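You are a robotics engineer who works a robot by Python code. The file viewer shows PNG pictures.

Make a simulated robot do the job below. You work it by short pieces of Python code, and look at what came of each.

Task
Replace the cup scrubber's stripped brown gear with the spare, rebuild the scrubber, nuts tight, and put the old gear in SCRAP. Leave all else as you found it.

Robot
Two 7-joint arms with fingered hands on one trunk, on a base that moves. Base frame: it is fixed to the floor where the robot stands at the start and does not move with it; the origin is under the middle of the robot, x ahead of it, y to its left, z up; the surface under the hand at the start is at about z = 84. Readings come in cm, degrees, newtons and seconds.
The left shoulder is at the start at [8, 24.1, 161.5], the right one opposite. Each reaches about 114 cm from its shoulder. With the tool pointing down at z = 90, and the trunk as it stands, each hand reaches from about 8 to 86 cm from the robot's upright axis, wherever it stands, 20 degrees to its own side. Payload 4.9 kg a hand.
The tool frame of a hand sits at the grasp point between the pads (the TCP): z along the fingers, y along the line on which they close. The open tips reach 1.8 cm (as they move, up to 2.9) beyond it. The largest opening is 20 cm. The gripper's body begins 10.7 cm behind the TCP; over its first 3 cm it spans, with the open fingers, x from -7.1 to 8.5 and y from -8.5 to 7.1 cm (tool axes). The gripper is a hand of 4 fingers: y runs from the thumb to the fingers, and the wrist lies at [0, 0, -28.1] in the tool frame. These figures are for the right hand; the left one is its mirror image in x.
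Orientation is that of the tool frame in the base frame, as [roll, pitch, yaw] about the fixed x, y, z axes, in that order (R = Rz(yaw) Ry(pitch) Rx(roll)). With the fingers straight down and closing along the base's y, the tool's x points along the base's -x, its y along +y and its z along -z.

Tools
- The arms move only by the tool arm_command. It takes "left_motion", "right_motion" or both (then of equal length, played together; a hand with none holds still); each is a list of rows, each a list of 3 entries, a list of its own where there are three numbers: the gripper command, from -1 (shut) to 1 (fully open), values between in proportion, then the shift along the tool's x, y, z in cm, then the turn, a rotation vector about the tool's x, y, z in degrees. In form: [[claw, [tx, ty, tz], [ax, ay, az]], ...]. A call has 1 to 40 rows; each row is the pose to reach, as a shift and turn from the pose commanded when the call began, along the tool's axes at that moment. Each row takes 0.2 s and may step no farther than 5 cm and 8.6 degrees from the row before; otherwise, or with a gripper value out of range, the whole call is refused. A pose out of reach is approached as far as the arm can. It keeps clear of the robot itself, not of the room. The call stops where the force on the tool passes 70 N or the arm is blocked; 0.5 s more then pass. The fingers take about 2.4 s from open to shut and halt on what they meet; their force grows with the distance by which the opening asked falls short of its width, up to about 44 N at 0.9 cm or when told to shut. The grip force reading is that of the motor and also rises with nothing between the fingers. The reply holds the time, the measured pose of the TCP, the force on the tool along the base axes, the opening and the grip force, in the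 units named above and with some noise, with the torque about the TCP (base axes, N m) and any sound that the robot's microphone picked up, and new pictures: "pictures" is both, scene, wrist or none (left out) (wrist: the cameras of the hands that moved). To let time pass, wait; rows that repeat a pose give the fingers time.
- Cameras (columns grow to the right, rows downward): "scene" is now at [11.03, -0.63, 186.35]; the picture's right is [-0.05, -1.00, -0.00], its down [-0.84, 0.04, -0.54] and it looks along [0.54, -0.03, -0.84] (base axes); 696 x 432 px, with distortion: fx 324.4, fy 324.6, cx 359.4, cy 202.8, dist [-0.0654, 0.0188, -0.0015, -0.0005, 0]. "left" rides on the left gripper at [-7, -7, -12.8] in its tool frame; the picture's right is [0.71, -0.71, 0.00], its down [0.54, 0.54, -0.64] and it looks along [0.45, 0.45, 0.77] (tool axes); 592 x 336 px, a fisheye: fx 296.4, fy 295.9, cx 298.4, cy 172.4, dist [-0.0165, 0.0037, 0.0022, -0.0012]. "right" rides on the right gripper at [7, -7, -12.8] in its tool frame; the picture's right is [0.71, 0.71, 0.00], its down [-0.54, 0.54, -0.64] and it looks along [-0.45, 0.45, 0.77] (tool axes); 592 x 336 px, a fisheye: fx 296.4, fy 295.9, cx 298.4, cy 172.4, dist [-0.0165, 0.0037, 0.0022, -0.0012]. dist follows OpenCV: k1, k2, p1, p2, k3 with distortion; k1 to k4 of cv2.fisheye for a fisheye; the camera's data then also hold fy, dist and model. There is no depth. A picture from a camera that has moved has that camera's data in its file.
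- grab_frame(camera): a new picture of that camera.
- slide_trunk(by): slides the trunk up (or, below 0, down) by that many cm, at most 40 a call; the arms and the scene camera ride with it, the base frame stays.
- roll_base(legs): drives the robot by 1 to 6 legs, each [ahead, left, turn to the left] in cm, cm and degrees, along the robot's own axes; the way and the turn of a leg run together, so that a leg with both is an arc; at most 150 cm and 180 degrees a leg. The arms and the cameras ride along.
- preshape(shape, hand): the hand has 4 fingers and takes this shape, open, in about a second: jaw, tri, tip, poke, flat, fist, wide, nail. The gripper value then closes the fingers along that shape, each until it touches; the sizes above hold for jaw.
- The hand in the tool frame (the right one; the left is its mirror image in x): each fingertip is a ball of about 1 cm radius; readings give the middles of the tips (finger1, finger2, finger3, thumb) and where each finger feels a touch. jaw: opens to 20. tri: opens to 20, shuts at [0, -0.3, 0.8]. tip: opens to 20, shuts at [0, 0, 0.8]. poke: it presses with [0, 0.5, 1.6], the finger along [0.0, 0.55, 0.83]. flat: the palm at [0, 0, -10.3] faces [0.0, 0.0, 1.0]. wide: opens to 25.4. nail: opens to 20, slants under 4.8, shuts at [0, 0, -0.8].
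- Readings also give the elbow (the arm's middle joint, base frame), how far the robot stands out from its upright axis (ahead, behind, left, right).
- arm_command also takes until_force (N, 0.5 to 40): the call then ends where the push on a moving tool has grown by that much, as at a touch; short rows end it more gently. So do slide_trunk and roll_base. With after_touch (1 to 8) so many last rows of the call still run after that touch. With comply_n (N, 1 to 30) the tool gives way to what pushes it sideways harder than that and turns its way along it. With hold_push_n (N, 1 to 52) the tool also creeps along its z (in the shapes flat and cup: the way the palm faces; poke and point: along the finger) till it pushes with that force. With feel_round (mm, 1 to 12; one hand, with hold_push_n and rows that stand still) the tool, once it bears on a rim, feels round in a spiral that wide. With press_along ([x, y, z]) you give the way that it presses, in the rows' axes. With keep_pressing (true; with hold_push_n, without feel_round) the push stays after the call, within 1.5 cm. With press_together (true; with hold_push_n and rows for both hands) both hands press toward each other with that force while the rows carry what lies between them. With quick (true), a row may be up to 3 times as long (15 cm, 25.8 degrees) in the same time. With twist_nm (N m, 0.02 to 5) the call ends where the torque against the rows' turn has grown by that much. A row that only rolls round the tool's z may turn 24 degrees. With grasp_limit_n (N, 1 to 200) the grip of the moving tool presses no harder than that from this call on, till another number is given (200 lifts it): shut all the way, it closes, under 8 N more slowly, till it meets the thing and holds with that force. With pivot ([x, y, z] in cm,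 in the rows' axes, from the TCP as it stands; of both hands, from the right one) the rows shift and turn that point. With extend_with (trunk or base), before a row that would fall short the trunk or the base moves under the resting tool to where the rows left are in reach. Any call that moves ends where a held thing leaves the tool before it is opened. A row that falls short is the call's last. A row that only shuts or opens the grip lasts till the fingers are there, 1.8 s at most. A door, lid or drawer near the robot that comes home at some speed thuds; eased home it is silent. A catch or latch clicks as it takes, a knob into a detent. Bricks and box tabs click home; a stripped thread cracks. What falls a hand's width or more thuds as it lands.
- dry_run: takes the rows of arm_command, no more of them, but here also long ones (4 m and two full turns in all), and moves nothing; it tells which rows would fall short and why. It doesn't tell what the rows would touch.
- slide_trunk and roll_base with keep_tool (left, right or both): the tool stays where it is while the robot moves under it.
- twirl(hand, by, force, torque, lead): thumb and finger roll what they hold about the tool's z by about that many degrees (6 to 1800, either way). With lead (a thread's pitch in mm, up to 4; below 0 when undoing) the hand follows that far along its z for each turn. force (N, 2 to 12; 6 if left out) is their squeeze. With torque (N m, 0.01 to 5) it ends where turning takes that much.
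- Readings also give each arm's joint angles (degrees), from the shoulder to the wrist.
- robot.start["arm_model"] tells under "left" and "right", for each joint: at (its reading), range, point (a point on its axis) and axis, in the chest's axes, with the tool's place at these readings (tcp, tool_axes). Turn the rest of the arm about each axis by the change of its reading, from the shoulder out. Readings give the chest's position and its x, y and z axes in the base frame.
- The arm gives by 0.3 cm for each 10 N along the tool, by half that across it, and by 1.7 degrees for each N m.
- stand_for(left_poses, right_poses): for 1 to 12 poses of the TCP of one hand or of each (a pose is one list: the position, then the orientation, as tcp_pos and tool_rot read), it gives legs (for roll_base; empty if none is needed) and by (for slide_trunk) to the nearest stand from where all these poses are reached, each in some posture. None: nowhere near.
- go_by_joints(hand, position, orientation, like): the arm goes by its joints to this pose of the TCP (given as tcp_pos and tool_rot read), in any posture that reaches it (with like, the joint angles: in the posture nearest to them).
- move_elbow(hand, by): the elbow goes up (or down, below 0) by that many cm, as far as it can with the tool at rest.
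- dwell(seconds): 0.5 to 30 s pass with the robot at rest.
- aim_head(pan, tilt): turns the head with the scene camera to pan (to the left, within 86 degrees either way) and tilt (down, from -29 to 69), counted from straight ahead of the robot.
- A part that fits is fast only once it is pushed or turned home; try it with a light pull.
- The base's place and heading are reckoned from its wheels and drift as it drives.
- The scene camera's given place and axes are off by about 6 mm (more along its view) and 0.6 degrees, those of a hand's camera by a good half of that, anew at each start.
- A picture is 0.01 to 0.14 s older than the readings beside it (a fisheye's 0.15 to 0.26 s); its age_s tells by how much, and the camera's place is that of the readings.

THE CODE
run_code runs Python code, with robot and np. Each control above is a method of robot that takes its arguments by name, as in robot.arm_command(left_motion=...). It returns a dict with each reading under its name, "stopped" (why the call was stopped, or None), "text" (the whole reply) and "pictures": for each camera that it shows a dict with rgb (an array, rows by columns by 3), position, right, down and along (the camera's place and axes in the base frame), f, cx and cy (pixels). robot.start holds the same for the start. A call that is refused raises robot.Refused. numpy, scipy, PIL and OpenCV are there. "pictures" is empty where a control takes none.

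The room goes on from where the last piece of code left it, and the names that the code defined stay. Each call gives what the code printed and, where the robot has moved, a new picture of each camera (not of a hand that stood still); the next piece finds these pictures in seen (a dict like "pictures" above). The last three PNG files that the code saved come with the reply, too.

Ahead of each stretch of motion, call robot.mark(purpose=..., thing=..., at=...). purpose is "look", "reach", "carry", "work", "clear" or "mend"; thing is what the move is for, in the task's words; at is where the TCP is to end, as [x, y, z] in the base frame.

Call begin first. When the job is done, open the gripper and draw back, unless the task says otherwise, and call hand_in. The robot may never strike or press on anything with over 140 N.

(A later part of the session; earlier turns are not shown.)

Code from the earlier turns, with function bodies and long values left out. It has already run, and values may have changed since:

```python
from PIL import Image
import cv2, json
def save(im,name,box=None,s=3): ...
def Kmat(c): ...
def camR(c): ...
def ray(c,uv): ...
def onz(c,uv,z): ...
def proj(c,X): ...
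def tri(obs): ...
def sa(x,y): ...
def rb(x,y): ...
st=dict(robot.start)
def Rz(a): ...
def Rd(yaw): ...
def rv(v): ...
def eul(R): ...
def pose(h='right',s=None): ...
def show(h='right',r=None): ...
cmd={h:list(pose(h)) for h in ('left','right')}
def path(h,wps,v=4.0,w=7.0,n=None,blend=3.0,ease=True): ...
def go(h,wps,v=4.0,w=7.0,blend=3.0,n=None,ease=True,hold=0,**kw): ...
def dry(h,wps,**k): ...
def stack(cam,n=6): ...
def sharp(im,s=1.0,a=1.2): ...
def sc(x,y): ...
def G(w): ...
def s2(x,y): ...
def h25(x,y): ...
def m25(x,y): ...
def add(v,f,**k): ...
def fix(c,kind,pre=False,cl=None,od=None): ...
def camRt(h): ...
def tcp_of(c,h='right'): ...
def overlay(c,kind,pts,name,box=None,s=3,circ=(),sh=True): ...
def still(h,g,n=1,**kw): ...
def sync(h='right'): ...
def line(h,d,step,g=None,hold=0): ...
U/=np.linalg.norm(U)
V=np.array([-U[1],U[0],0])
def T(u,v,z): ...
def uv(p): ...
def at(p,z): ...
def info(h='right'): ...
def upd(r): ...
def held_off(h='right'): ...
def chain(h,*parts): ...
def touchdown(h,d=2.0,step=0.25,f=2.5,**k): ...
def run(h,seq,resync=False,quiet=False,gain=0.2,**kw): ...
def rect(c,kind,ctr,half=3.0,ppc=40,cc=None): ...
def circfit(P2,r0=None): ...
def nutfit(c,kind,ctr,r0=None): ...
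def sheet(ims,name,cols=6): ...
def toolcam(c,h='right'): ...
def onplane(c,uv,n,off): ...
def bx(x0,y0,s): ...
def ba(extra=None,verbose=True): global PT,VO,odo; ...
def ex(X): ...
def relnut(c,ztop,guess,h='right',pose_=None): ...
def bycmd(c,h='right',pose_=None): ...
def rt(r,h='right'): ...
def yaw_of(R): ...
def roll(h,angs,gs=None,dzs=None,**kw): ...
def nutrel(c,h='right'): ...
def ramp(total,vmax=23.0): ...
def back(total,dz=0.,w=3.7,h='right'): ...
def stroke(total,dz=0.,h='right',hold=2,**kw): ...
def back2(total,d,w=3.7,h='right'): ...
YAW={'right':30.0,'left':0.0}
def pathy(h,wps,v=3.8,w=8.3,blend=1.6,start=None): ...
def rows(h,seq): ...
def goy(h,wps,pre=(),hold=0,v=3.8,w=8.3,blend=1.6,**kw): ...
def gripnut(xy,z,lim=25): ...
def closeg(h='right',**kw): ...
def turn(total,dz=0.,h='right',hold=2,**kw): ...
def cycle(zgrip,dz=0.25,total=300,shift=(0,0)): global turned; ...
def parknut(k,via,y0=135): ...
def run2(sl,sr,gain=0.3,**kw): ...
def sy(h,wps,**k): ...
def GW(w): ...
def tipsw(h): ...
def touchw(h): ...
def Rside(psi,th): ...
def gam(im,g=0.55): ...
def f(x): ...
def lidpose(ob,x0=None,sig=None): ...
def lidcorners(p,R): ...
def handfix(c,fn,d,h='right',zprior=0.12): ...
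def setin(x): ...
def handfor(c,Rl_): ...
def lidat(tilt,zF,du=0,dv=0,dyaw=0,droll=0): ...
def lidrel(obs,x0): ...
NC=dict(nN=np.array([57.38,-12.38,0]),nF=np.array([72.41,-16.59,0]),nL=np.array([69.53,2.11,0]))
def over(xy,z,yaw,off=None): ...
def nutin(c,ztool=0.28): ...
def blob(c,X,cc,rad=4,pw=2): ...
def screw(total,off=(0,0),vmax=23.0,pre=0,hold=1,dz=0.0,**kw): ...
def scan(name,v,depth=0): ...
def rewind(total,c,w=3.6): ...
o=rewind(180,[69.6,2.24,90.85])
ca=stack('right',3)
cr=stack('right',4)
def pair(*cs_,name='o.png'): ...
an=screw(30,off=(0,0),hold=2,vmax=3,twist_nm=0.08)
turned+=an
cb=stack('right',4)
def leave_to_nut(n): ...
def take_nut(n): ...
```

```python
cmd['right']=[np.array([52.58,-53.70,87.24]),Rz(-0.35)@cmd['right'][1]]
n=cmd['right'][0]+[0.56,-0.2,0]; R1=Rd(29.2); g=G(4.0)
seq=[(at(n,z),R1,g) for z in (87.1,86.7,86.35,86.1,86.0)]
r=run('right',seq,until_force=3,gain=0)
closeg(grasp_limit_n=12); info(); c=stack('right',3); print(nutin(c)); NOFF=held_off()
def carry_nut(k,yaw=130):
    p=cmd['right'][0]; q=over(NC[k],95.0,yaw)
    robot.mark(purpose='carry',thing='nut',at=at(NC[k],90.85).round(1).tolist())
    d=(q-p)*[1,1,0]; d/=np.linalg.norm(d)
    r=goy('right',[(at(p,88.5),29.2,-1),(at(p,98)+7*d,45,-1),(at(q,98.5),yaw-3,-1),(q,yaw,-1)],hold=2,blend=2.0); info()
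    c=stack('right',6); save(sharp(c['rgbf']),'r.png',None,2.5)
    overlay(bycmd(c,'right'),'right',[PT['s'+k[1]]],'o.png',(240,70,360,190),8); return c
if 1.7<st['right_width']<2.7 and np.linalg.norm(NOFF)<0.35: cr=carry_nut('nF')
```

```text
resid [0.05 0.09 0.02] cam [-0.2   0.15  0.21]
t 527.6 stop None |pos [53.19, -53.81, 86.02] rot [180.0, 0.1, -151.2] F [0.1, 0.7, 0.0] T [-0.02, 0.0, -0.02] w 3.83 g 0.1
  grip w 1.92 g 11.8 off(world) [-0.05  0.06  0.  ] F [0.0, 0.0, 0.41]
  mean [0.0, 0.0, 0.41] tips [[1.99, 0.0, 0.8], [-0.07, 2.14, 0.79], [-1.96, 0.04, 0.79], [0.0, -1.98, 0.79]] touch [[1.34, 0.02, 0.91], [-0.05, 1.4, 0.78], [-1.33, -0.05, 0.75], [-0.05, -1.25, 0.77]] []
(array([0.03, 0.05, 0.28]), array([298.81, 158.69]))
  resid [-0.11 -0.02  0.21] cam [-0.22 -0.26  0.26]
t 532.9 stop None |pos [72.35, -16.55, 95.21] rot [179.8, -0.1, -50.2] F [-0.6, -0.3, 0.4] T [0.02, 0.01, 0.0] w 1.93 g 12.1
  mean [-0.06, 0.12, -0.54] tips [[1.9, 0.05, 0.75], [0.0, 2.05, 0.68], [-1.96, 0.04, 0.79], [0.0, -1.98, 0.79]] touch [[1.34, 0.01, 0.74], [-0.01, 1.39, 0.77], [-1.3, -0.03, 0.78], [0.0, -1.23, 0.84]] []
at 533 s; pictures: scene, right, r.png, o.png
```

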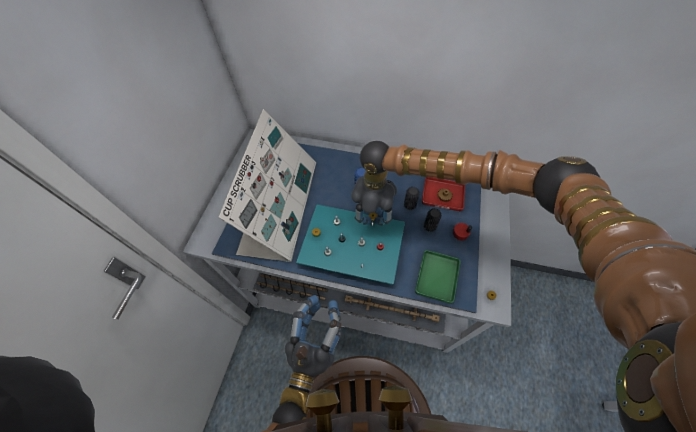

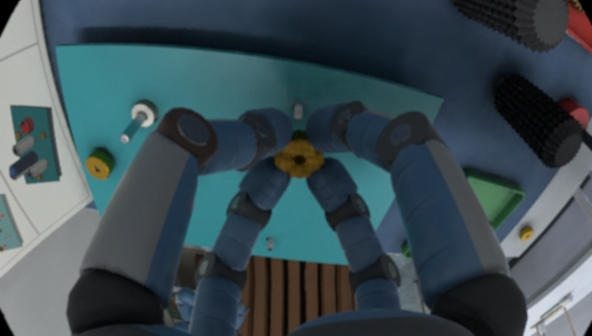

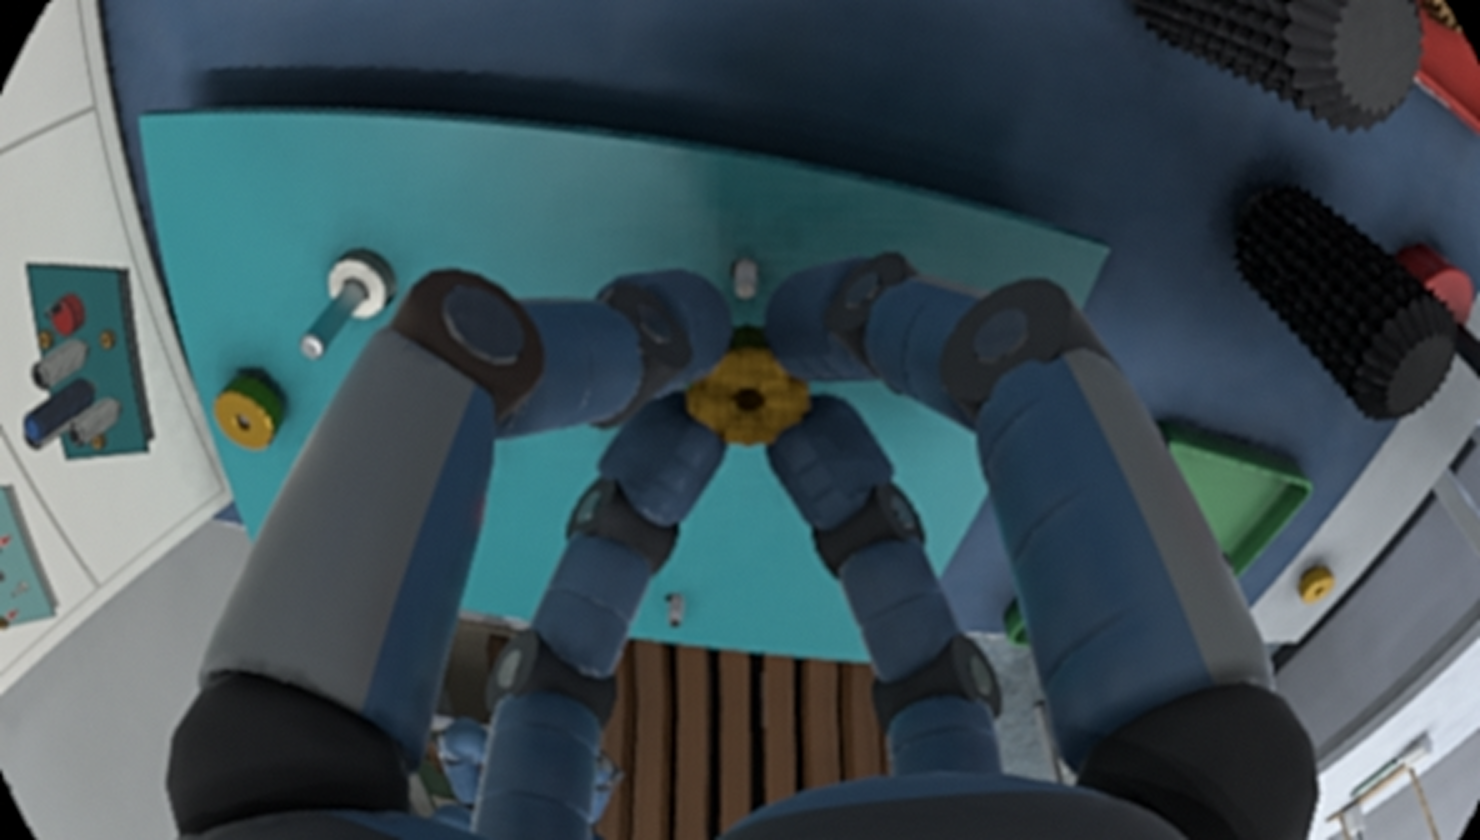

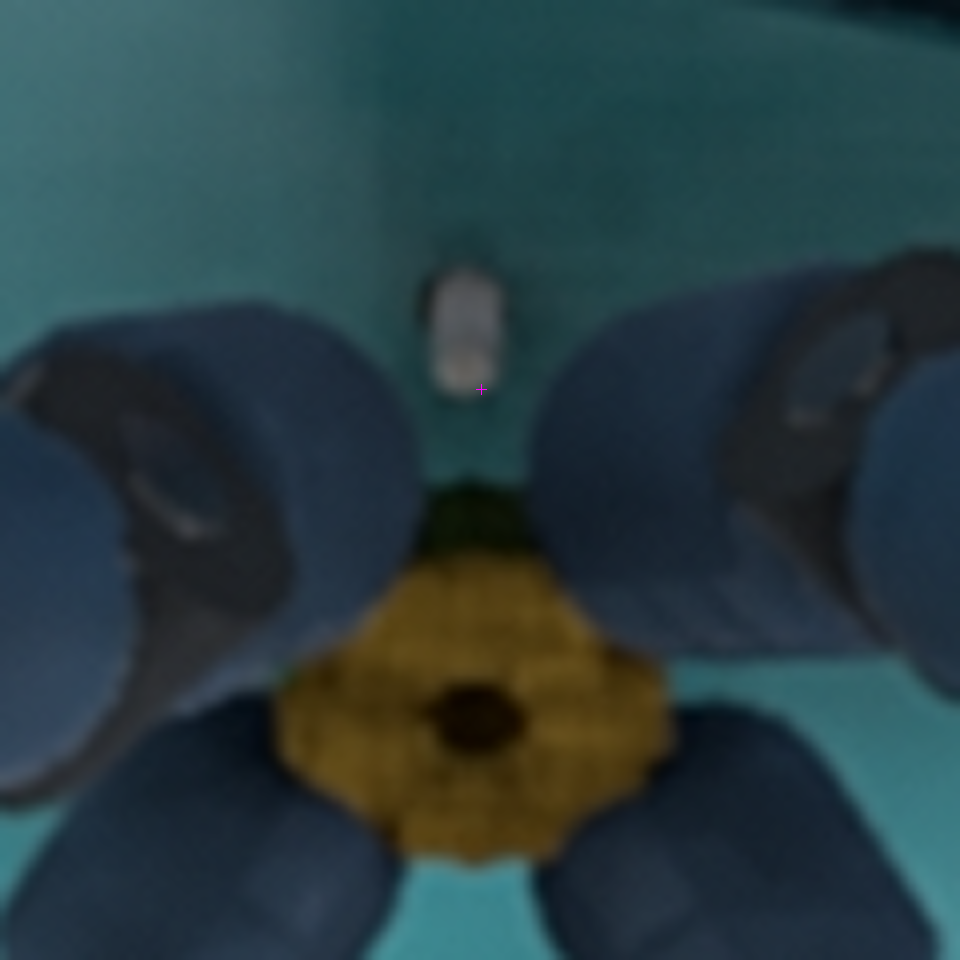

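```python
p,R=cmd['right']; q=p+[0.24,0.08,0]
seq=[(at(q,z),R,-1) for z in [94.2,93.4,92.8,92.4]+list(np.arange(92.2,90.5,-0.2))]
r=run('right',seq,until_force=2.5,gain=0); info(); print(cmd['right'][0])
cr=stack('right',3); pair(cr)
```

```text
t 536.1 stop stopped in row 12 (right hand): the force on the tool changed by as much as was asked; the commanded pose now lies on the row's line, as far along as the tool got |pos [72.63, -16.44, 91.11] rot [179.8, -0.1, -50.2] F [-1.9, -0.7, 0.5] T [-0.02, 0.02, 0.0] w 1.92 g 11.8
  mean None tips [[1.9, 0.05, 0.75], [-0.02, 2.14, 0.77], [-1.96, 0.04, 0.79], [0.0, -1.98, 0.79]] touch [[1.35, -0.01, 0.8], [-0.04, 1.44, 0.79], [-1.31, 0.06, 0.72], [-0.02, -1.21, 0.81]] []
[ 72.67 -16.48  91.2 ]
at 536 s; pictures: scene, right, o.png
```

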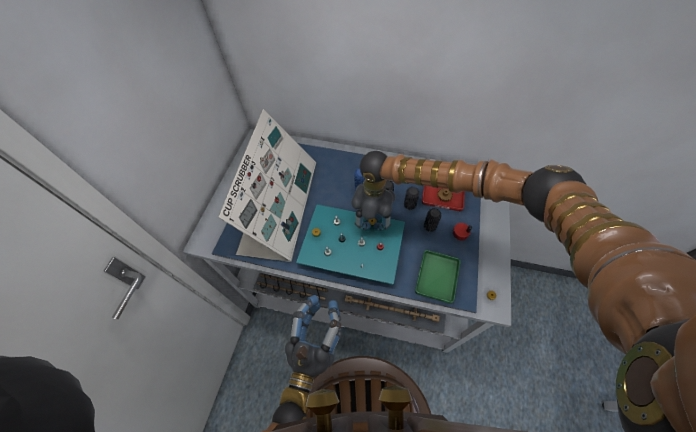

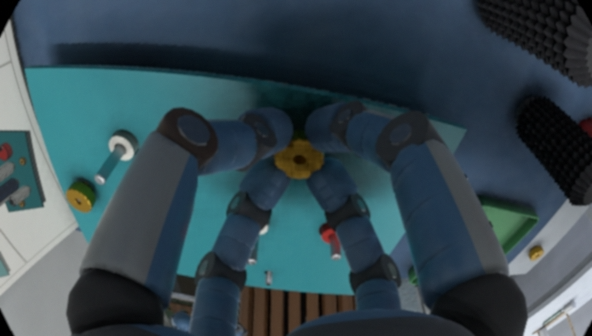

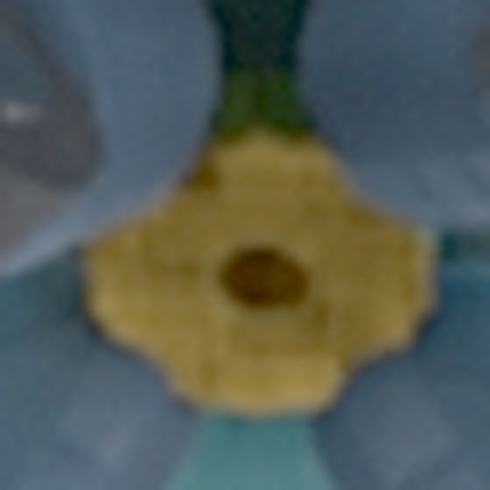

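```python
robot.mark(purpose='work',thing='nut',at=at(NC['nF'],90.85).round(1).tolist())
p,R=cmd['right']; q=p+[-0.08,-0.03,0]
r=run('right',[(at(q,z),R,-1) for z in (91.1,90.95,90.8,90.65)],until_force=4,gain=0); print(cmd['right'][0])
cr=stack('right',3); YAW['right']=130
turned=screw(290,off=held_off(),hold=2,hold_push_n=3,twist_nm=0.15)
cb=stack('right',3); pair(cr,cb)
```

```text
t 537.5 stop stopped in row 4 (right hand): the force on the tool changed by as much as was asked; the commanded pose now lies on the row's line, as far along as the tool got |pos [72.53, -16.55, 91.02] rot [179.9, -0.1, -50.2] F [-0.1, -0.3, 0.1] T [0.02, 0.0, -0.03] w 1.92 g 11.6
[ 72.59 -16.51  91.07]
t 542.5 stop None |pos [72.45, -16.46, 90.79] rot [179.8, 0.1, 19.7] F [-1.7, 3.5, 3.4] T [0.05, 0.03, 0.05] w 2.04 g 12.6
   turned 290 mean [-1.26, 1.79, 1.99] off [-0.04  0.08  0.  ] []
at 543 s; pictures: scene, right, o.png
```

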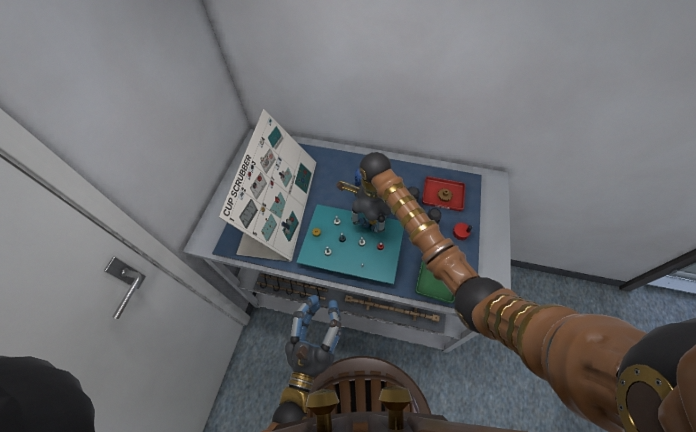

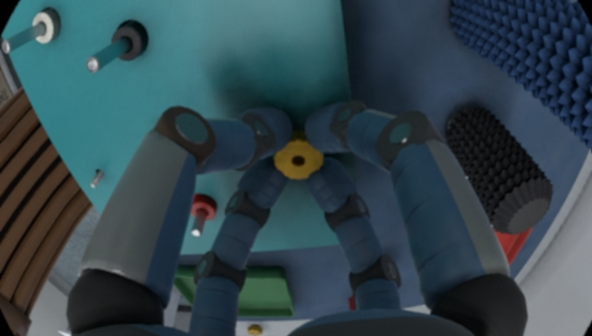

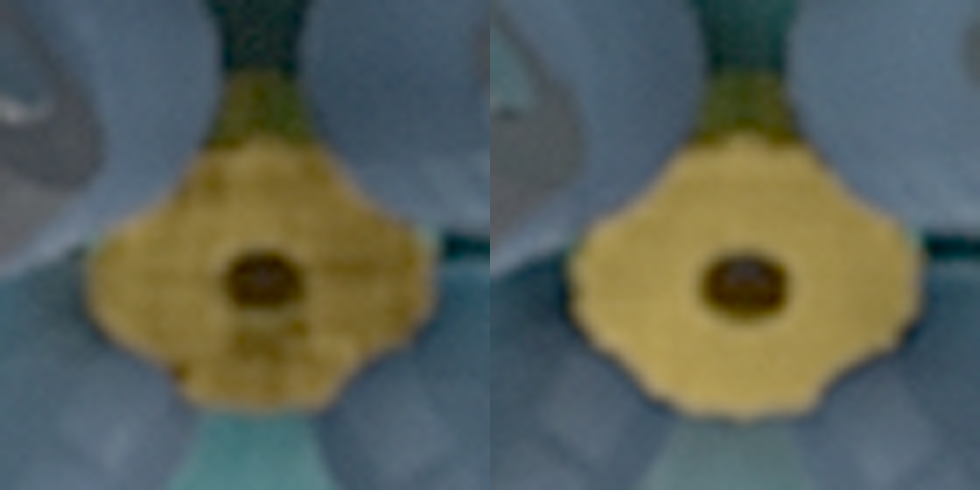

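```python
r=run('right',line('right',[0,0,0.3],0.15,hold=2),gain=0); F=np.array(st['right_mean force']); print(F)
if F[2]<-2.5:
    C=np.array([72.53,-16.52,90.92])
    for i in range(2):
        o=rewind(290,C); C[:2]=(0.5*C+0.5*(cmd['right'][0]+cmd['right'][1]@o))[:2]
        an=screw(290,off=o,hold=2,dz=0.08,twist_nm=0.12); turned+=an
        if an<289: break
    print(turned,C)
cr=stack('right',3); pair(cb,cr)
```

```text
t 543.4 stop None |pos [72.44, -16.49, 90.85] rot [179.7, 0.1, 19.7] F [0.6, 2.9, -4.6] T [0.02, -0.04, 0.0] w 2.02 g 11.7
[ 0.28  2.63 -5.04]
  regrip [ 72.53 -16.52  90.92] off [ 0.04 -0.05  0.  ] -> [ 72.59 -16.51  90.92] w 2.31 g 12.0 F [0.33, 0.25, 0.2] T [0.0, 0.01, 0.0]
t 553.1 stop None |pos [72.38, -16.44, 90.81] rot [179.9, 0.0, 19.5] F [-1.3, 3.5, -0.6] T [0.09, 0.01, 0.03] w 2.25 g 12.4
   turned 290 mean [-1.88, 1.88, -0.26] off [ 0.01 -0.01  0.  ] []
  regrip [ 72.56 -16.52  90.92] off [-0.16  0.07  0.  ] -> [ 72.4  -16.44  90.92] w 2.16 g 12.2 F [0.13, -0.1, 0.38] T [0.04, -0.02, 0.03]
t 562.1 stop None |pos [72.58, -16.39, 90.76] rot [179.7, 0.0, 19.8] F [-0.1, -1.3, -0.3] T [-0.01, -0.04, 0.03] w 2.17 g 12.2
   turned 290 mean [0.03, -2.28, 0.21] off [-0.14  0.09  0.  ] []
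870 [ 72.48 -16.48  90.92]
at 562 s; pictures: scene, o.png
```

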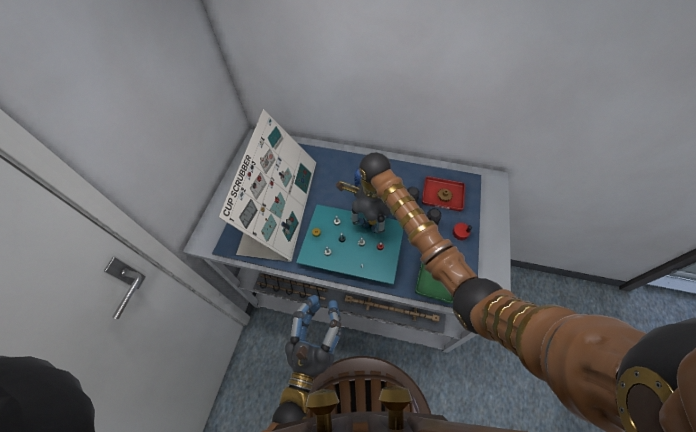

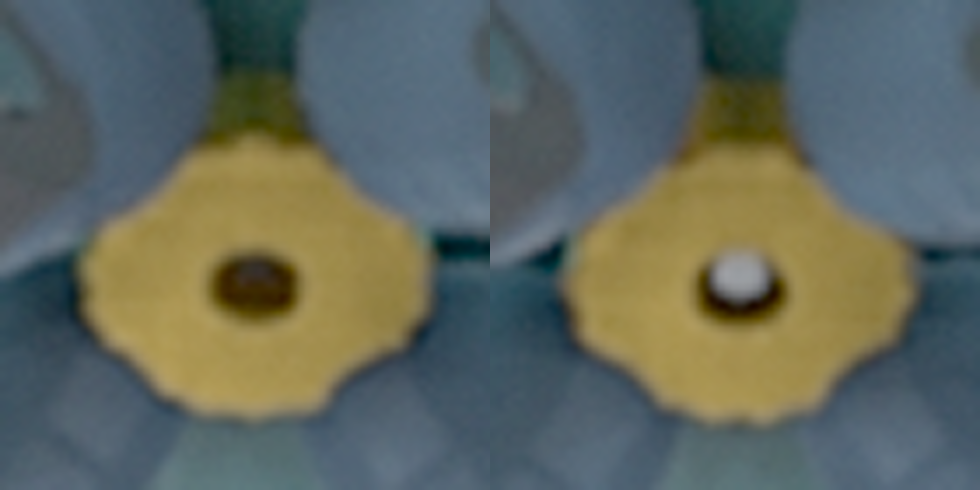

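```python
o=rewind(295,at(C,90.87))
an=screw(303,off=o,hold=2,dz=0.06,vmax=9,twist_nm=0.11); turned+=an; print(turned)
cb=stack('right',3); pair(cr,cb)
```

```text
regrip [ 72.48 -16.48  90.87] off [ 0.02 -0.02  0.  ] -> [ 72.51 -16.48  90.87] w 2.32 g 8.6 F [0.61, -0.02, 0.14] T [0.0, -0.04, -0.08]
t 575.6 stop stopped in row 37 (right hand): the torque grew by the amount asked; the commanded pose is now the measured one |pos [72.36, -16.5, 90.63] rot [-179.9, 0.2, 12.9] F [-0.2, 0.5, 0.8] T [0.0, -0.04, 0.14] w 2.2 g 12.6
   turned 302.1 mean [-0.37, 0.74, -0.08] off [-0.13  0.11  0.  ] []
1172.1
at 576 s; pictures: scene, right, o.png
```

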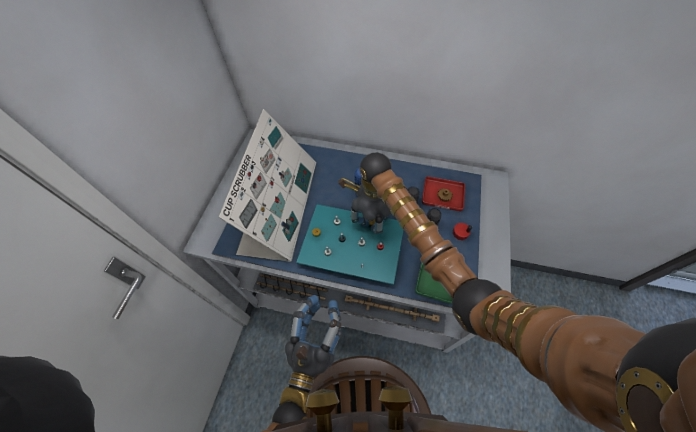

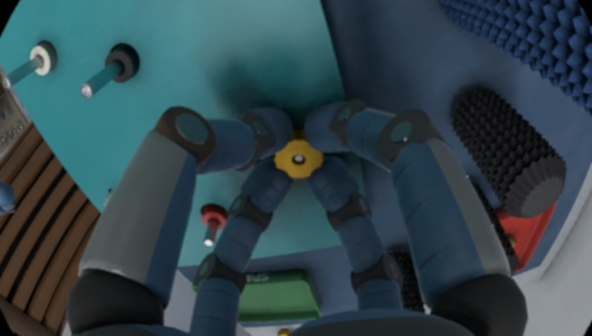

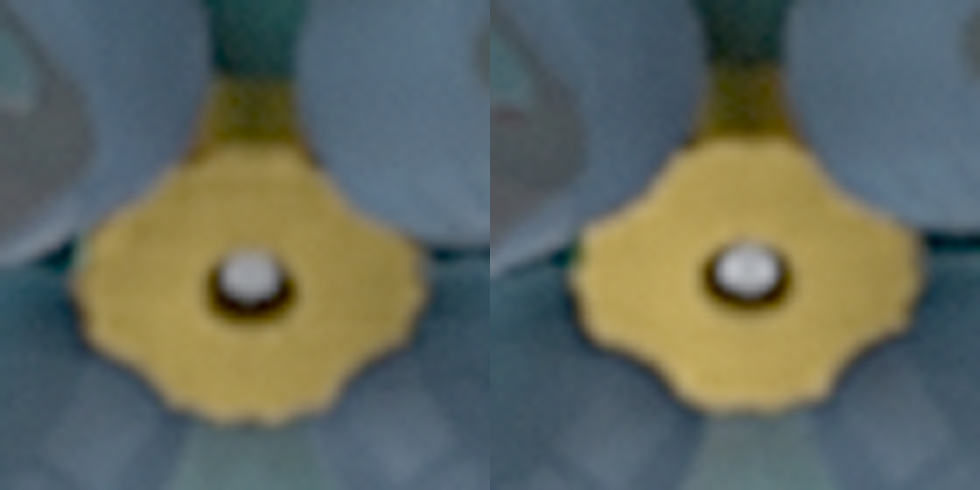

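```python
print([l for l in st['text'].split('\n') if 'allow' in l])
an=screw(9,off=(0,0),hold=2,vmax=2.5,twist_nm=0.06); turned+=an
cr=stack('right',4); pair(cb,cr)
```

```text
["right joints allow a turn about the tool's z of: [70.0, -310.0]"]
t 577.2 stop stopped in row 6 (right hand): the torque grew by the amount asked; the commanded pose is now the measured one |pos [72.38, -16.49, 90.63] rot [-179.9, -0.1, 4.9] F [-0.2, -1.5, -0.7] T [0.02, 0.02, 0.2] w 2.17 g 12.0
   turned 8.0 mean None off [-0.09  0.05  0.  ] []
at 577 s; pictures: scene, right, o.png
```

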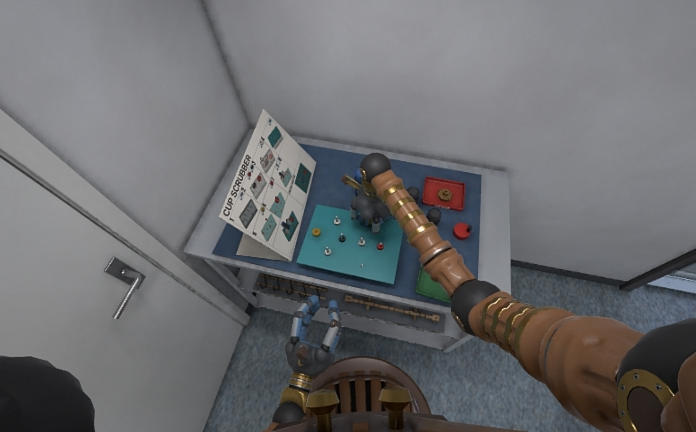

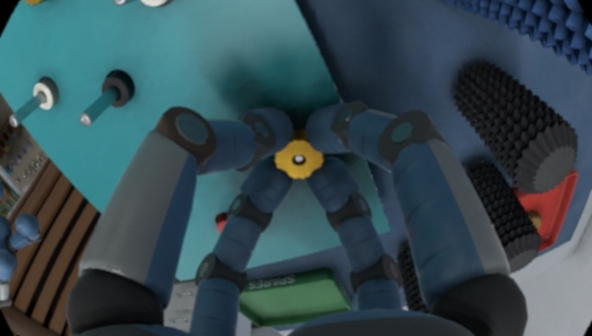

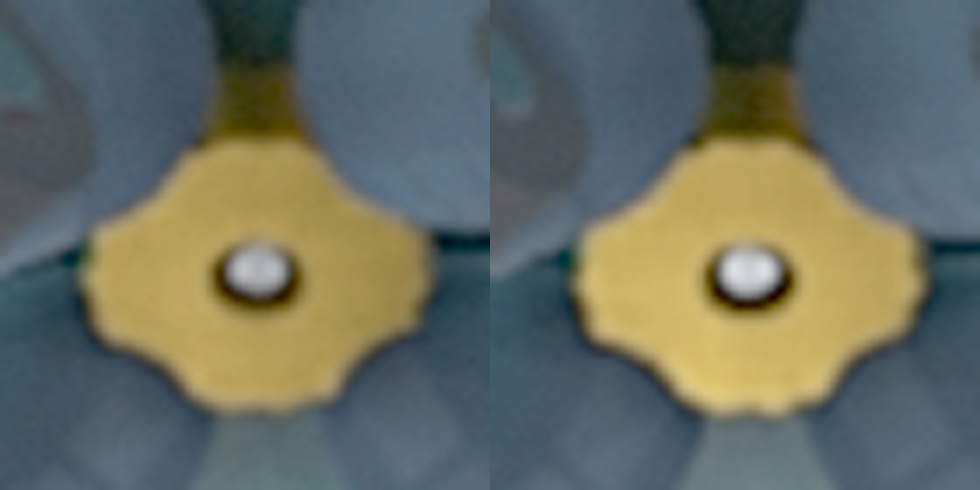

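```python
def leave_to(wps_fn,purpose,thing,tgt,twist=0.2):
    sync('right'); cmd['right'][1]=Rz(-1.7*twist)@cmd['right'][1]; p,R=cmd['right']; y=yaw_of(R); y+=360*round((YAW['right']-y)/360); YAW['right']=y
    robot.mark(purpose=purpose,thing=thing,at=np.round(tgt,1).tolist())
    pre=[(p,R,G(3.6)),(p+[0,0,0.1],R,G(3.6))]
    return goy('right',wps_fn(p,y),pre=pre,hold=2,blend=2.0)
n=np.array([46.85,-52.2,0]); print(YAW)
leave_to(lambda p,y:[(at(p,94),y+8,G(3.8)),(at(p,98.5)+2*U-1*V,y+25,G(3.8)),(at(n,98)-5*U+1.5*V,15,G(4.1)),(at(n,92),29.2,G(4.1)),(at(n,87.4),29.2,G(4.1))],'reach','nut',at(n,86))
c=stack('right',4); o,im=relnut(c,85.68,n); print('nut',o,'cmd',cmd['right'][0]); save(sharp(c['rgbf']),'r.png',(220,80,380,220),6)
```

```text
{'right': np.float64(-175.09999999999997), 'left': np.float64(-97.82006633031389)}
  resid [ 0.16  0.01 -0.02] cam [0.04 0.22 0.25]
t 584.6 stop None |pos [47.01, -52.19, 87.38] rot [-179.9, 0.1, -150.7] F [0.3, -0.9, 0.5] T [0.01, -0.01, -0.01] w 3.9 g 0.2
nut (array([ 46.72, -52.55,  85.68]), np.float64(1.4422047025638352), np.float64(0.021233441385033025)) cmd [ 46.87 -52.18  87.42]
at 585 s; pictures: scene, right, r.png
```

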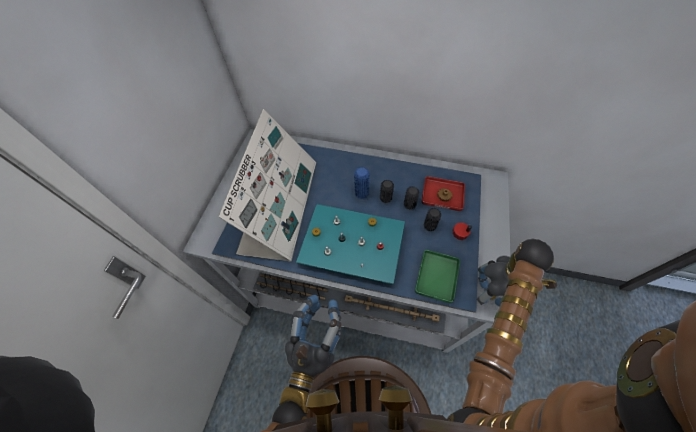

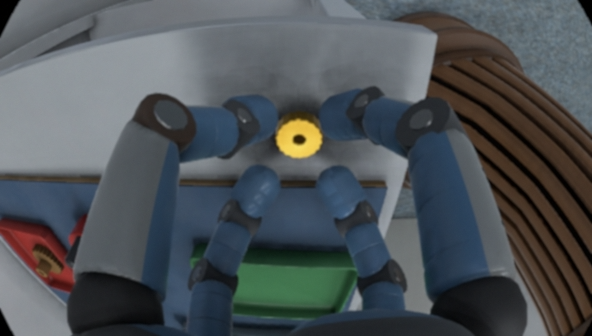

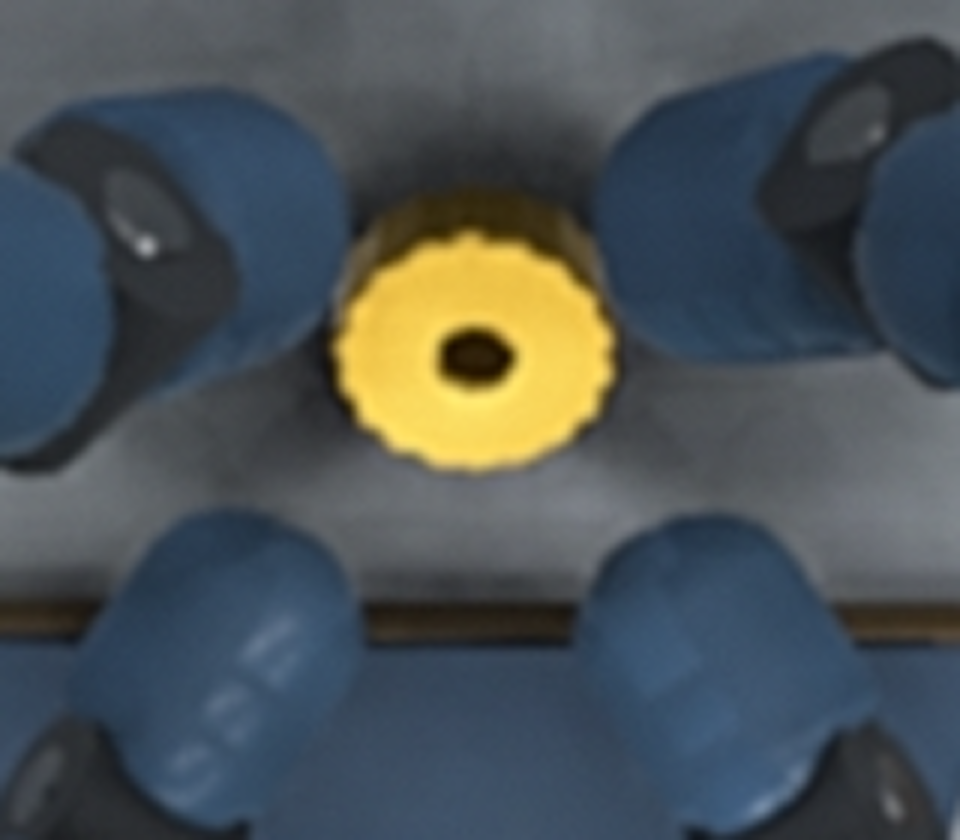

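```python
print(st['right_joint angles'],st['right_elbow'],st['stands out'] if 'stands out' in st else '',[l for l in st['text'].split('\n') if 'allow' in l])
n=cmd['right'][0]+[-0.14,-0.32,0]; R1=Rd(29.2); g=G(4.0)
seq=[(at(n,z),R1,g) for z in (87.1,86.7,86.35,86.1,85.95)]
r=run('right',seq,until_force=3,gain=0)
closeg(grasp_limit_n=12); info(); c=stack('right',3); print(nutin(c)); NOFF=held_off()
p=cmd['right'][0]; q=over(NC['nN'],95.0,130); d=(q-p)*[1,1,0]; d/=np.linalg.norm(d)
s=pathy('right',[(at(p,88.5),29.2,-1),(at(p,97)+7*d,45,-1),(at(q,97.5),127,-1),(q,130,-1)],3.8,8.3,2.0,None)
print(robot.dry_run(right_motion=rows('right',[(a,Rd(b),c_) for a,b,c_ in s]))['text'][:500])
```

```text
[41.9, -13.6, -8.6, 107.0, -2.0, -93.3, -152.9] [12.27, -28.81, 117.27] [45.9, 30.0, 41.2, 54.5] ["right joints allow a turn about the tool's z of: [350.0, -20.0]"]
  resid [ 0.07 -0.06  0.03] cam [0.05 0.02 0.16]
t 586.2 stop None |pos [46.8, -52.56, 85.98] rot [-179.8, 0.1, -150.8] F [-0.2, -0.2, 1.4] T [-0.02, 0.02, -0.03] w 3.9 g 0.1
  grip w 2.24 g 11.5 off(world) [0.1  0.15 0.  ] F [-0.13, -0.16, 0.77]
  mean [-0.13, -0.16, 0.77] tips [[1.82, 0.02, 0.79], [-0.01, 2.13, 0.79], [-2.14, -0.06, 0.79], [0.05, -1.96, 0.75]] touch [[1.26, -0.06, 0.79], [0.0, 1.27, 0.79], [-1.45, 0.13, 0.83], [-0.05, -1.17, 0.66]] []
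(array([-0.14,  0.11,  0.28]), array([297.46, 160.98]))
right hand would fall short: row 14, 15, 16 (row 14: joint 1, 7 at its end (1 is at the shoulder); short by 1.8 cm and 4.0 degrees; another posture of the arm reaches the last pose; with extend_with the robot looks for a place from which the rows are in reach)
right fingertips at the last pose, as now bent (base frame): [[58.8, -13.9, 94.2], [56.0, -13.8, 94.2], [56.3, -10.9, 94.2], [59.1, -11.2, 94.3]]
at 588 s; pictures: scene, right
```

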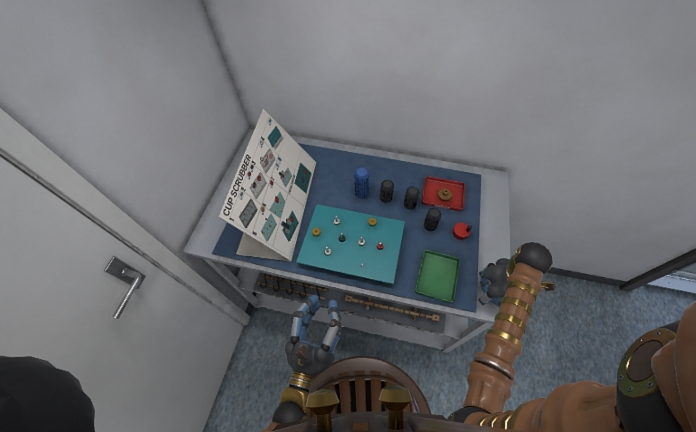

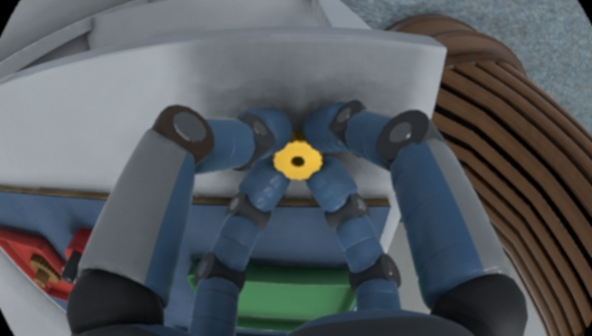

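```python
def dry(wps):
    s=pathy('right',wps,3.8,8.3,2.0,None); t=robot.dry_run(right_motion=rows('right',[(a,Rd(b),c_) for a,b,c_ in s]))['text']; return len(s),t.split('\n')[0][:200]
for yw in (130,120,110,100):
    q=over(NC['nN'],95.0,yw)
    print(yw,dry([(at(p,88.5),29.2,-1),(at(p,97)+7*d,35,-1),(at(q,97.5),yw-3,-1),(q,yw,-1)]))
    print(yw,dry([(at(p,88.5),29.2,-1),(at(p,97)+7*d,45,-1),(at(p,97)+20*d,90,-1),(at(q,97.5),yw-3,-1),(q,yw,-1)]))
    print(yw,dry([(at(p,88.5),29.2,-1),(at(p,97)+7*d,30,-1),(at(q,97.5),70,-1),(q,yw,-1)]))
```

```text
130 (17, 'right hand would fall short: row 15, 16, 17 (row 15: joint 1, 7 at its end (1 is at the shoulder); short by 1.6 cm and 4.0 degrees; another posture of the arm reaches the last pose; with extend_with t')
130 (17, 'right hand would fall short: row 15, 16, 17 (row 15: joint 1, 7 at its end (1 is at the shoulder); short by 1.8 cm and 3.0 degrees; another posture of the arm reaches the last pose; with extend_with t')
130 (21, 'every row is in reach')
120 (16, 'right hand would fall short: row 15, 16 (row 15: joint 1, 7 at its end (1 is at the shoulder); short by 2.4 cm and 7.0 degrees; another posture of the arm reaches the last pose; with extend_with the r')
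120 (17, 'right hand would fall short: row 16, 17 (row 16: joint 1, 7 at its end (1 is at the shoulder); short by 2.6 cm and 4.0 degrees; another posture of the arm reaches the last pose; with extend_with the r')
120 (20, 'every row is in reach')
110 (15, 'every row is in reach')
110 (17, 'every row is in reach')
110 (19, 'every row is in reach')
100 (15, 'every row is in reach')
100 (17, 'every row is in reach')
100 (18, 'every row is in reach')
at 588 s; pictures: scene
```

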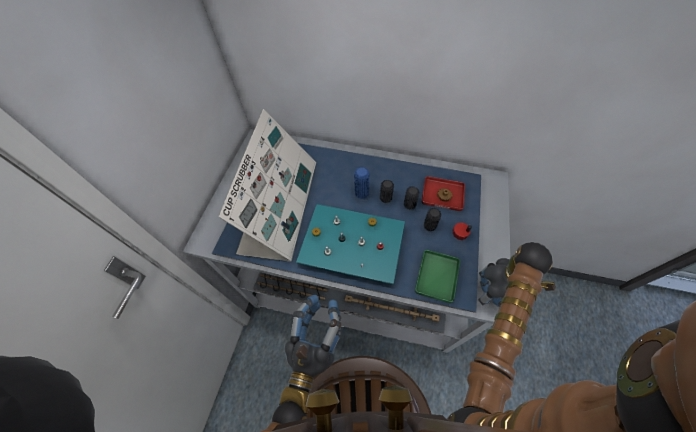

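```python
q=over(NC['nN'],95.0,130)
robot.mark(purpose='carry',thing='nut',at=at(NC['nN'],90.85).round(1).tolist())
r=goy('right',[(at(p,88.5),29.2,-1),(at(p,97)+7*d,30,-1),(at(q,97.5),70,-1),(q,130,-1)],hold=2,blend=2.0); info()
print(st['right_joint angles'],st['right_elbow'],[l for l in st['text'].split('\n') if 'allow' in l])
cr=stack('right',6); save(sharp(cr['rgbf']),'r.png',None,2.5)
overlay(bycmd(cr,'right'),'right',[PT['sN']],'o.png',(240,70,360,190),8)
```

```text
resid [ 0.01 -0.04  0.17] cam [-0.19 -0.2   0.07]
t 594.0 stop None |pos [57.56, -12.49, 95.17] rot [179.7, 0.1, -50.1] F [-0.2, -0.4, -1.3] T [0.0, -0.02, 0.03] w 2.24 g 12.2
  mean [-0.27, 0.49, -0.8] tips [[1.82, 0.02, 0.79], [-0.03, 2.01, 0.69], [-2.14, -0.06, 0.79], [0.05, -1.96, 0.75]] touch [[1.14, -0.05, 0.84], [0.01, 1.33, 0.72], [-1.4, 0.02, 0.77], [-0.02, -1.33, 0.7]] []
[50.7, 18.0, -94.1, 103.1, 18.5, -101.3, -172.6] [28.69, -41.85, 119.07] ["right joints allow a turn about the tool's z of: [360.0, -60.0]"]
at 594 s; pictures: scene, right, r.png, o.png
```

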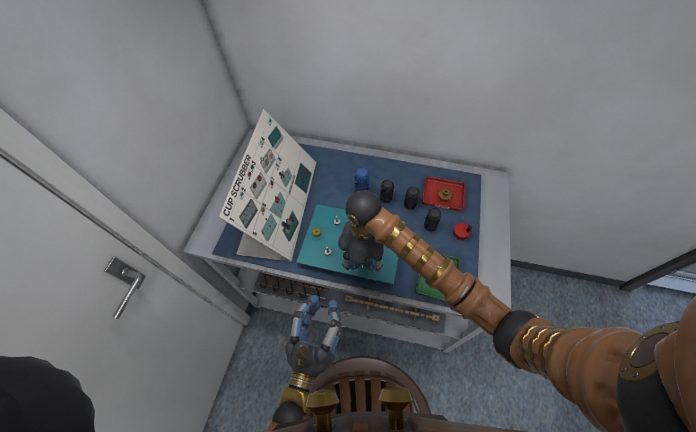

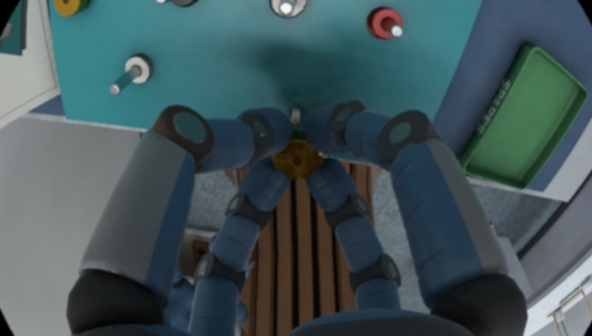

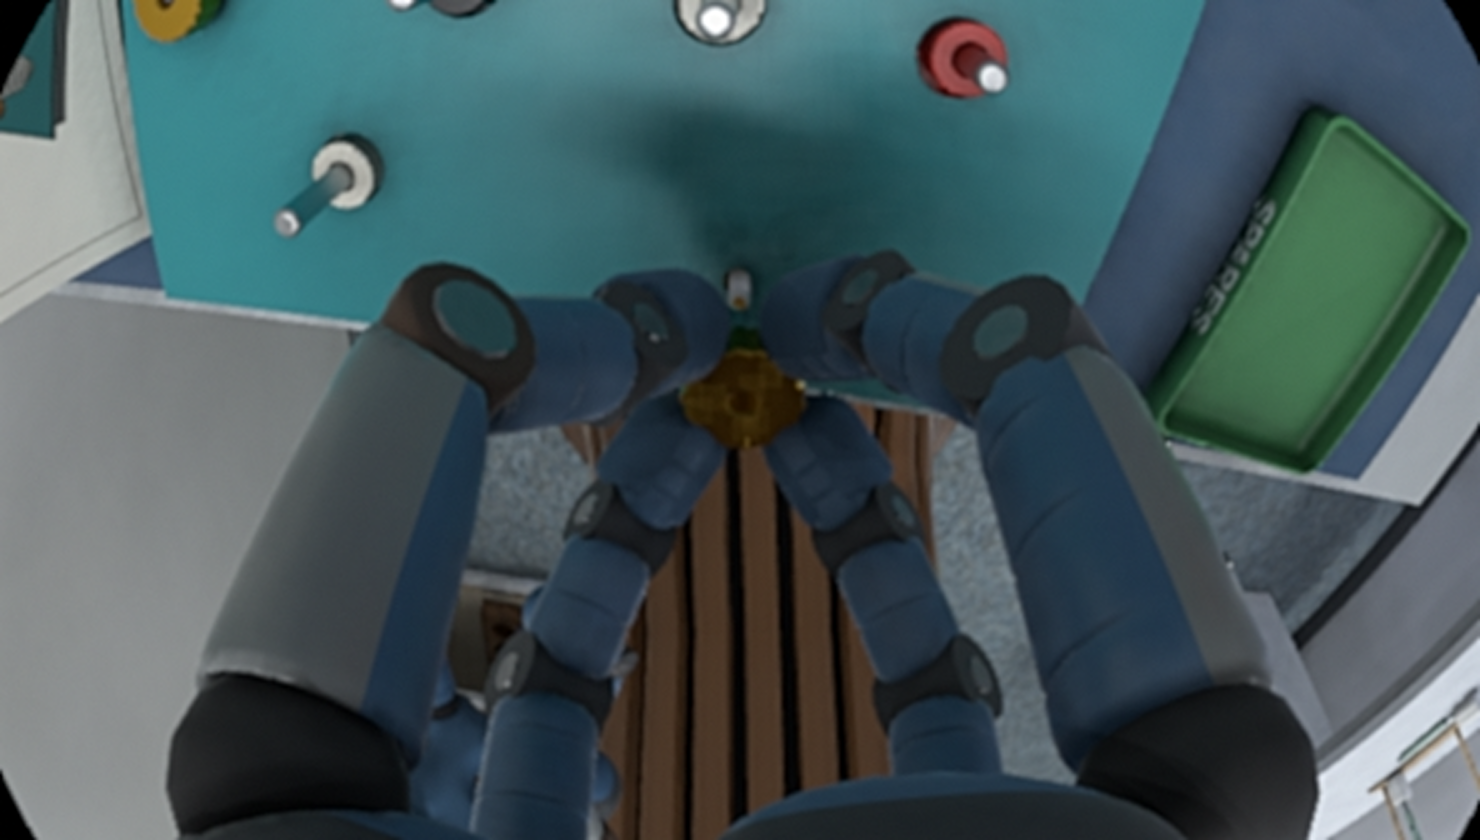

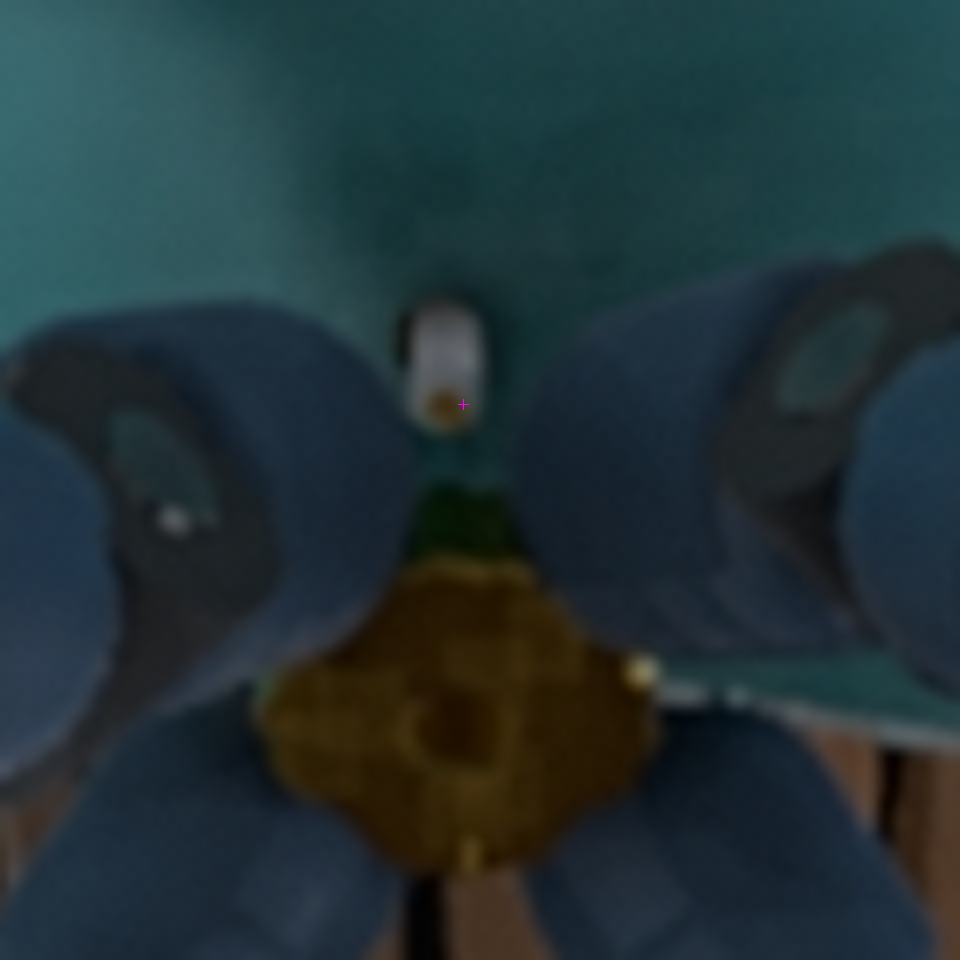

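```python
p,R=cmd['right']; q=p+[-0.10,0.14,0]
seq=[(at(q,z),R,-1) for z in [94.2,93.4,92.8,92.4]+list(np.arange(92.2,90.5,-0.2))]
r=run('right',seq,until_force=3.5,gain=0); info(); print(cmd['right'][0])
cr=stack('right',3); pair(cr)
```

```text
t 596.6 stop stopped in row 9 (right hand): the force on the tool changed by as much as was asked; the commanded pose now lies on the row's line, as far along as the tool got |pos [57.47, -12.25, 91.91] rot [179.7, 0.1, -50.1] F [1.8, -1.6, -1.2] T [-0.05, -0.04, -0.02] w 2.24 g 11.9
  mean None tips [[1.82, 0.02, 0.79], [-0.03, 2.01, 0.69], [-2.14, -0.06, 0.79], [0.05, -1.96, 0.75]] touch [[1.16, -0.19, 0.75], [-0.03, 1.34, 0.65], [-1.42, -0.12, 0.7], [0.0, -1.35, 0.7]] []
[ 57.43 -12.33  91.92]
at 597 s; pictures: scene, right, o.png
```

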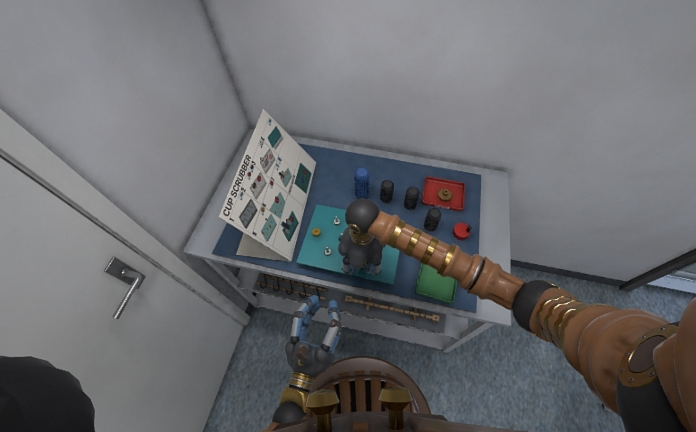

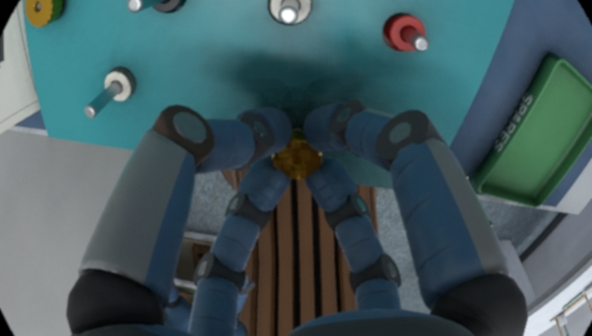

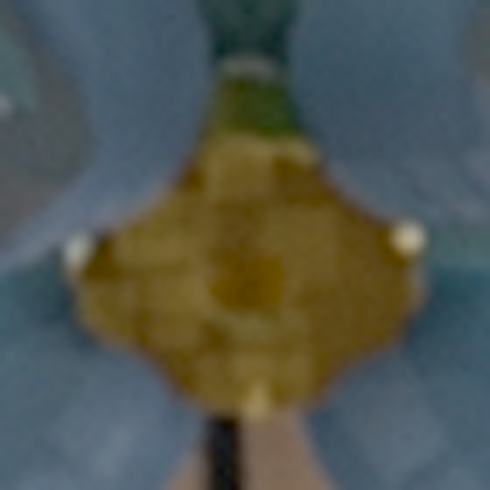

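```python
p,R=cmd['right']; q=p+[0.08,-0.08,0]
seq=[(at(q,z),R,-1) for z in list(np.arange(91.9,90.5,-0.2))]
r=run('right',seq,until_force=5,gain=0); info(); print(cmd['right'][0])
cr=stack('right',3); pair(cr)
```

```text
t 598.7 stop stopped in row 8 (right hand): the force on the tool changed by as much as was asked; the commanded pose now lies on the row's line, as far along as the tool got |pos [57.56, -12.3, 90.88] rot [179.8, 0.2, -50.1] F [0.1, -0.9, -0.6] T [0.0, 0.02, 0.02] w 2.24 g 12.2
  mean None tips [[1.82, 0.02, 0.79], [-0.03, 2.01, 0.69], [-2.14, -0.06, 0.79], [0.05, -1.96, 0.75]] touch [[1.18, -0.05, 0.89], [-0.03, 1.37, 0.7], [-1.41, 0.04, 0.9], [0.07, -1.18, 0.68]] []
[ 57.51 -12.41  90.9 ]
at 599 s; pictures: scene, right, o.png
```

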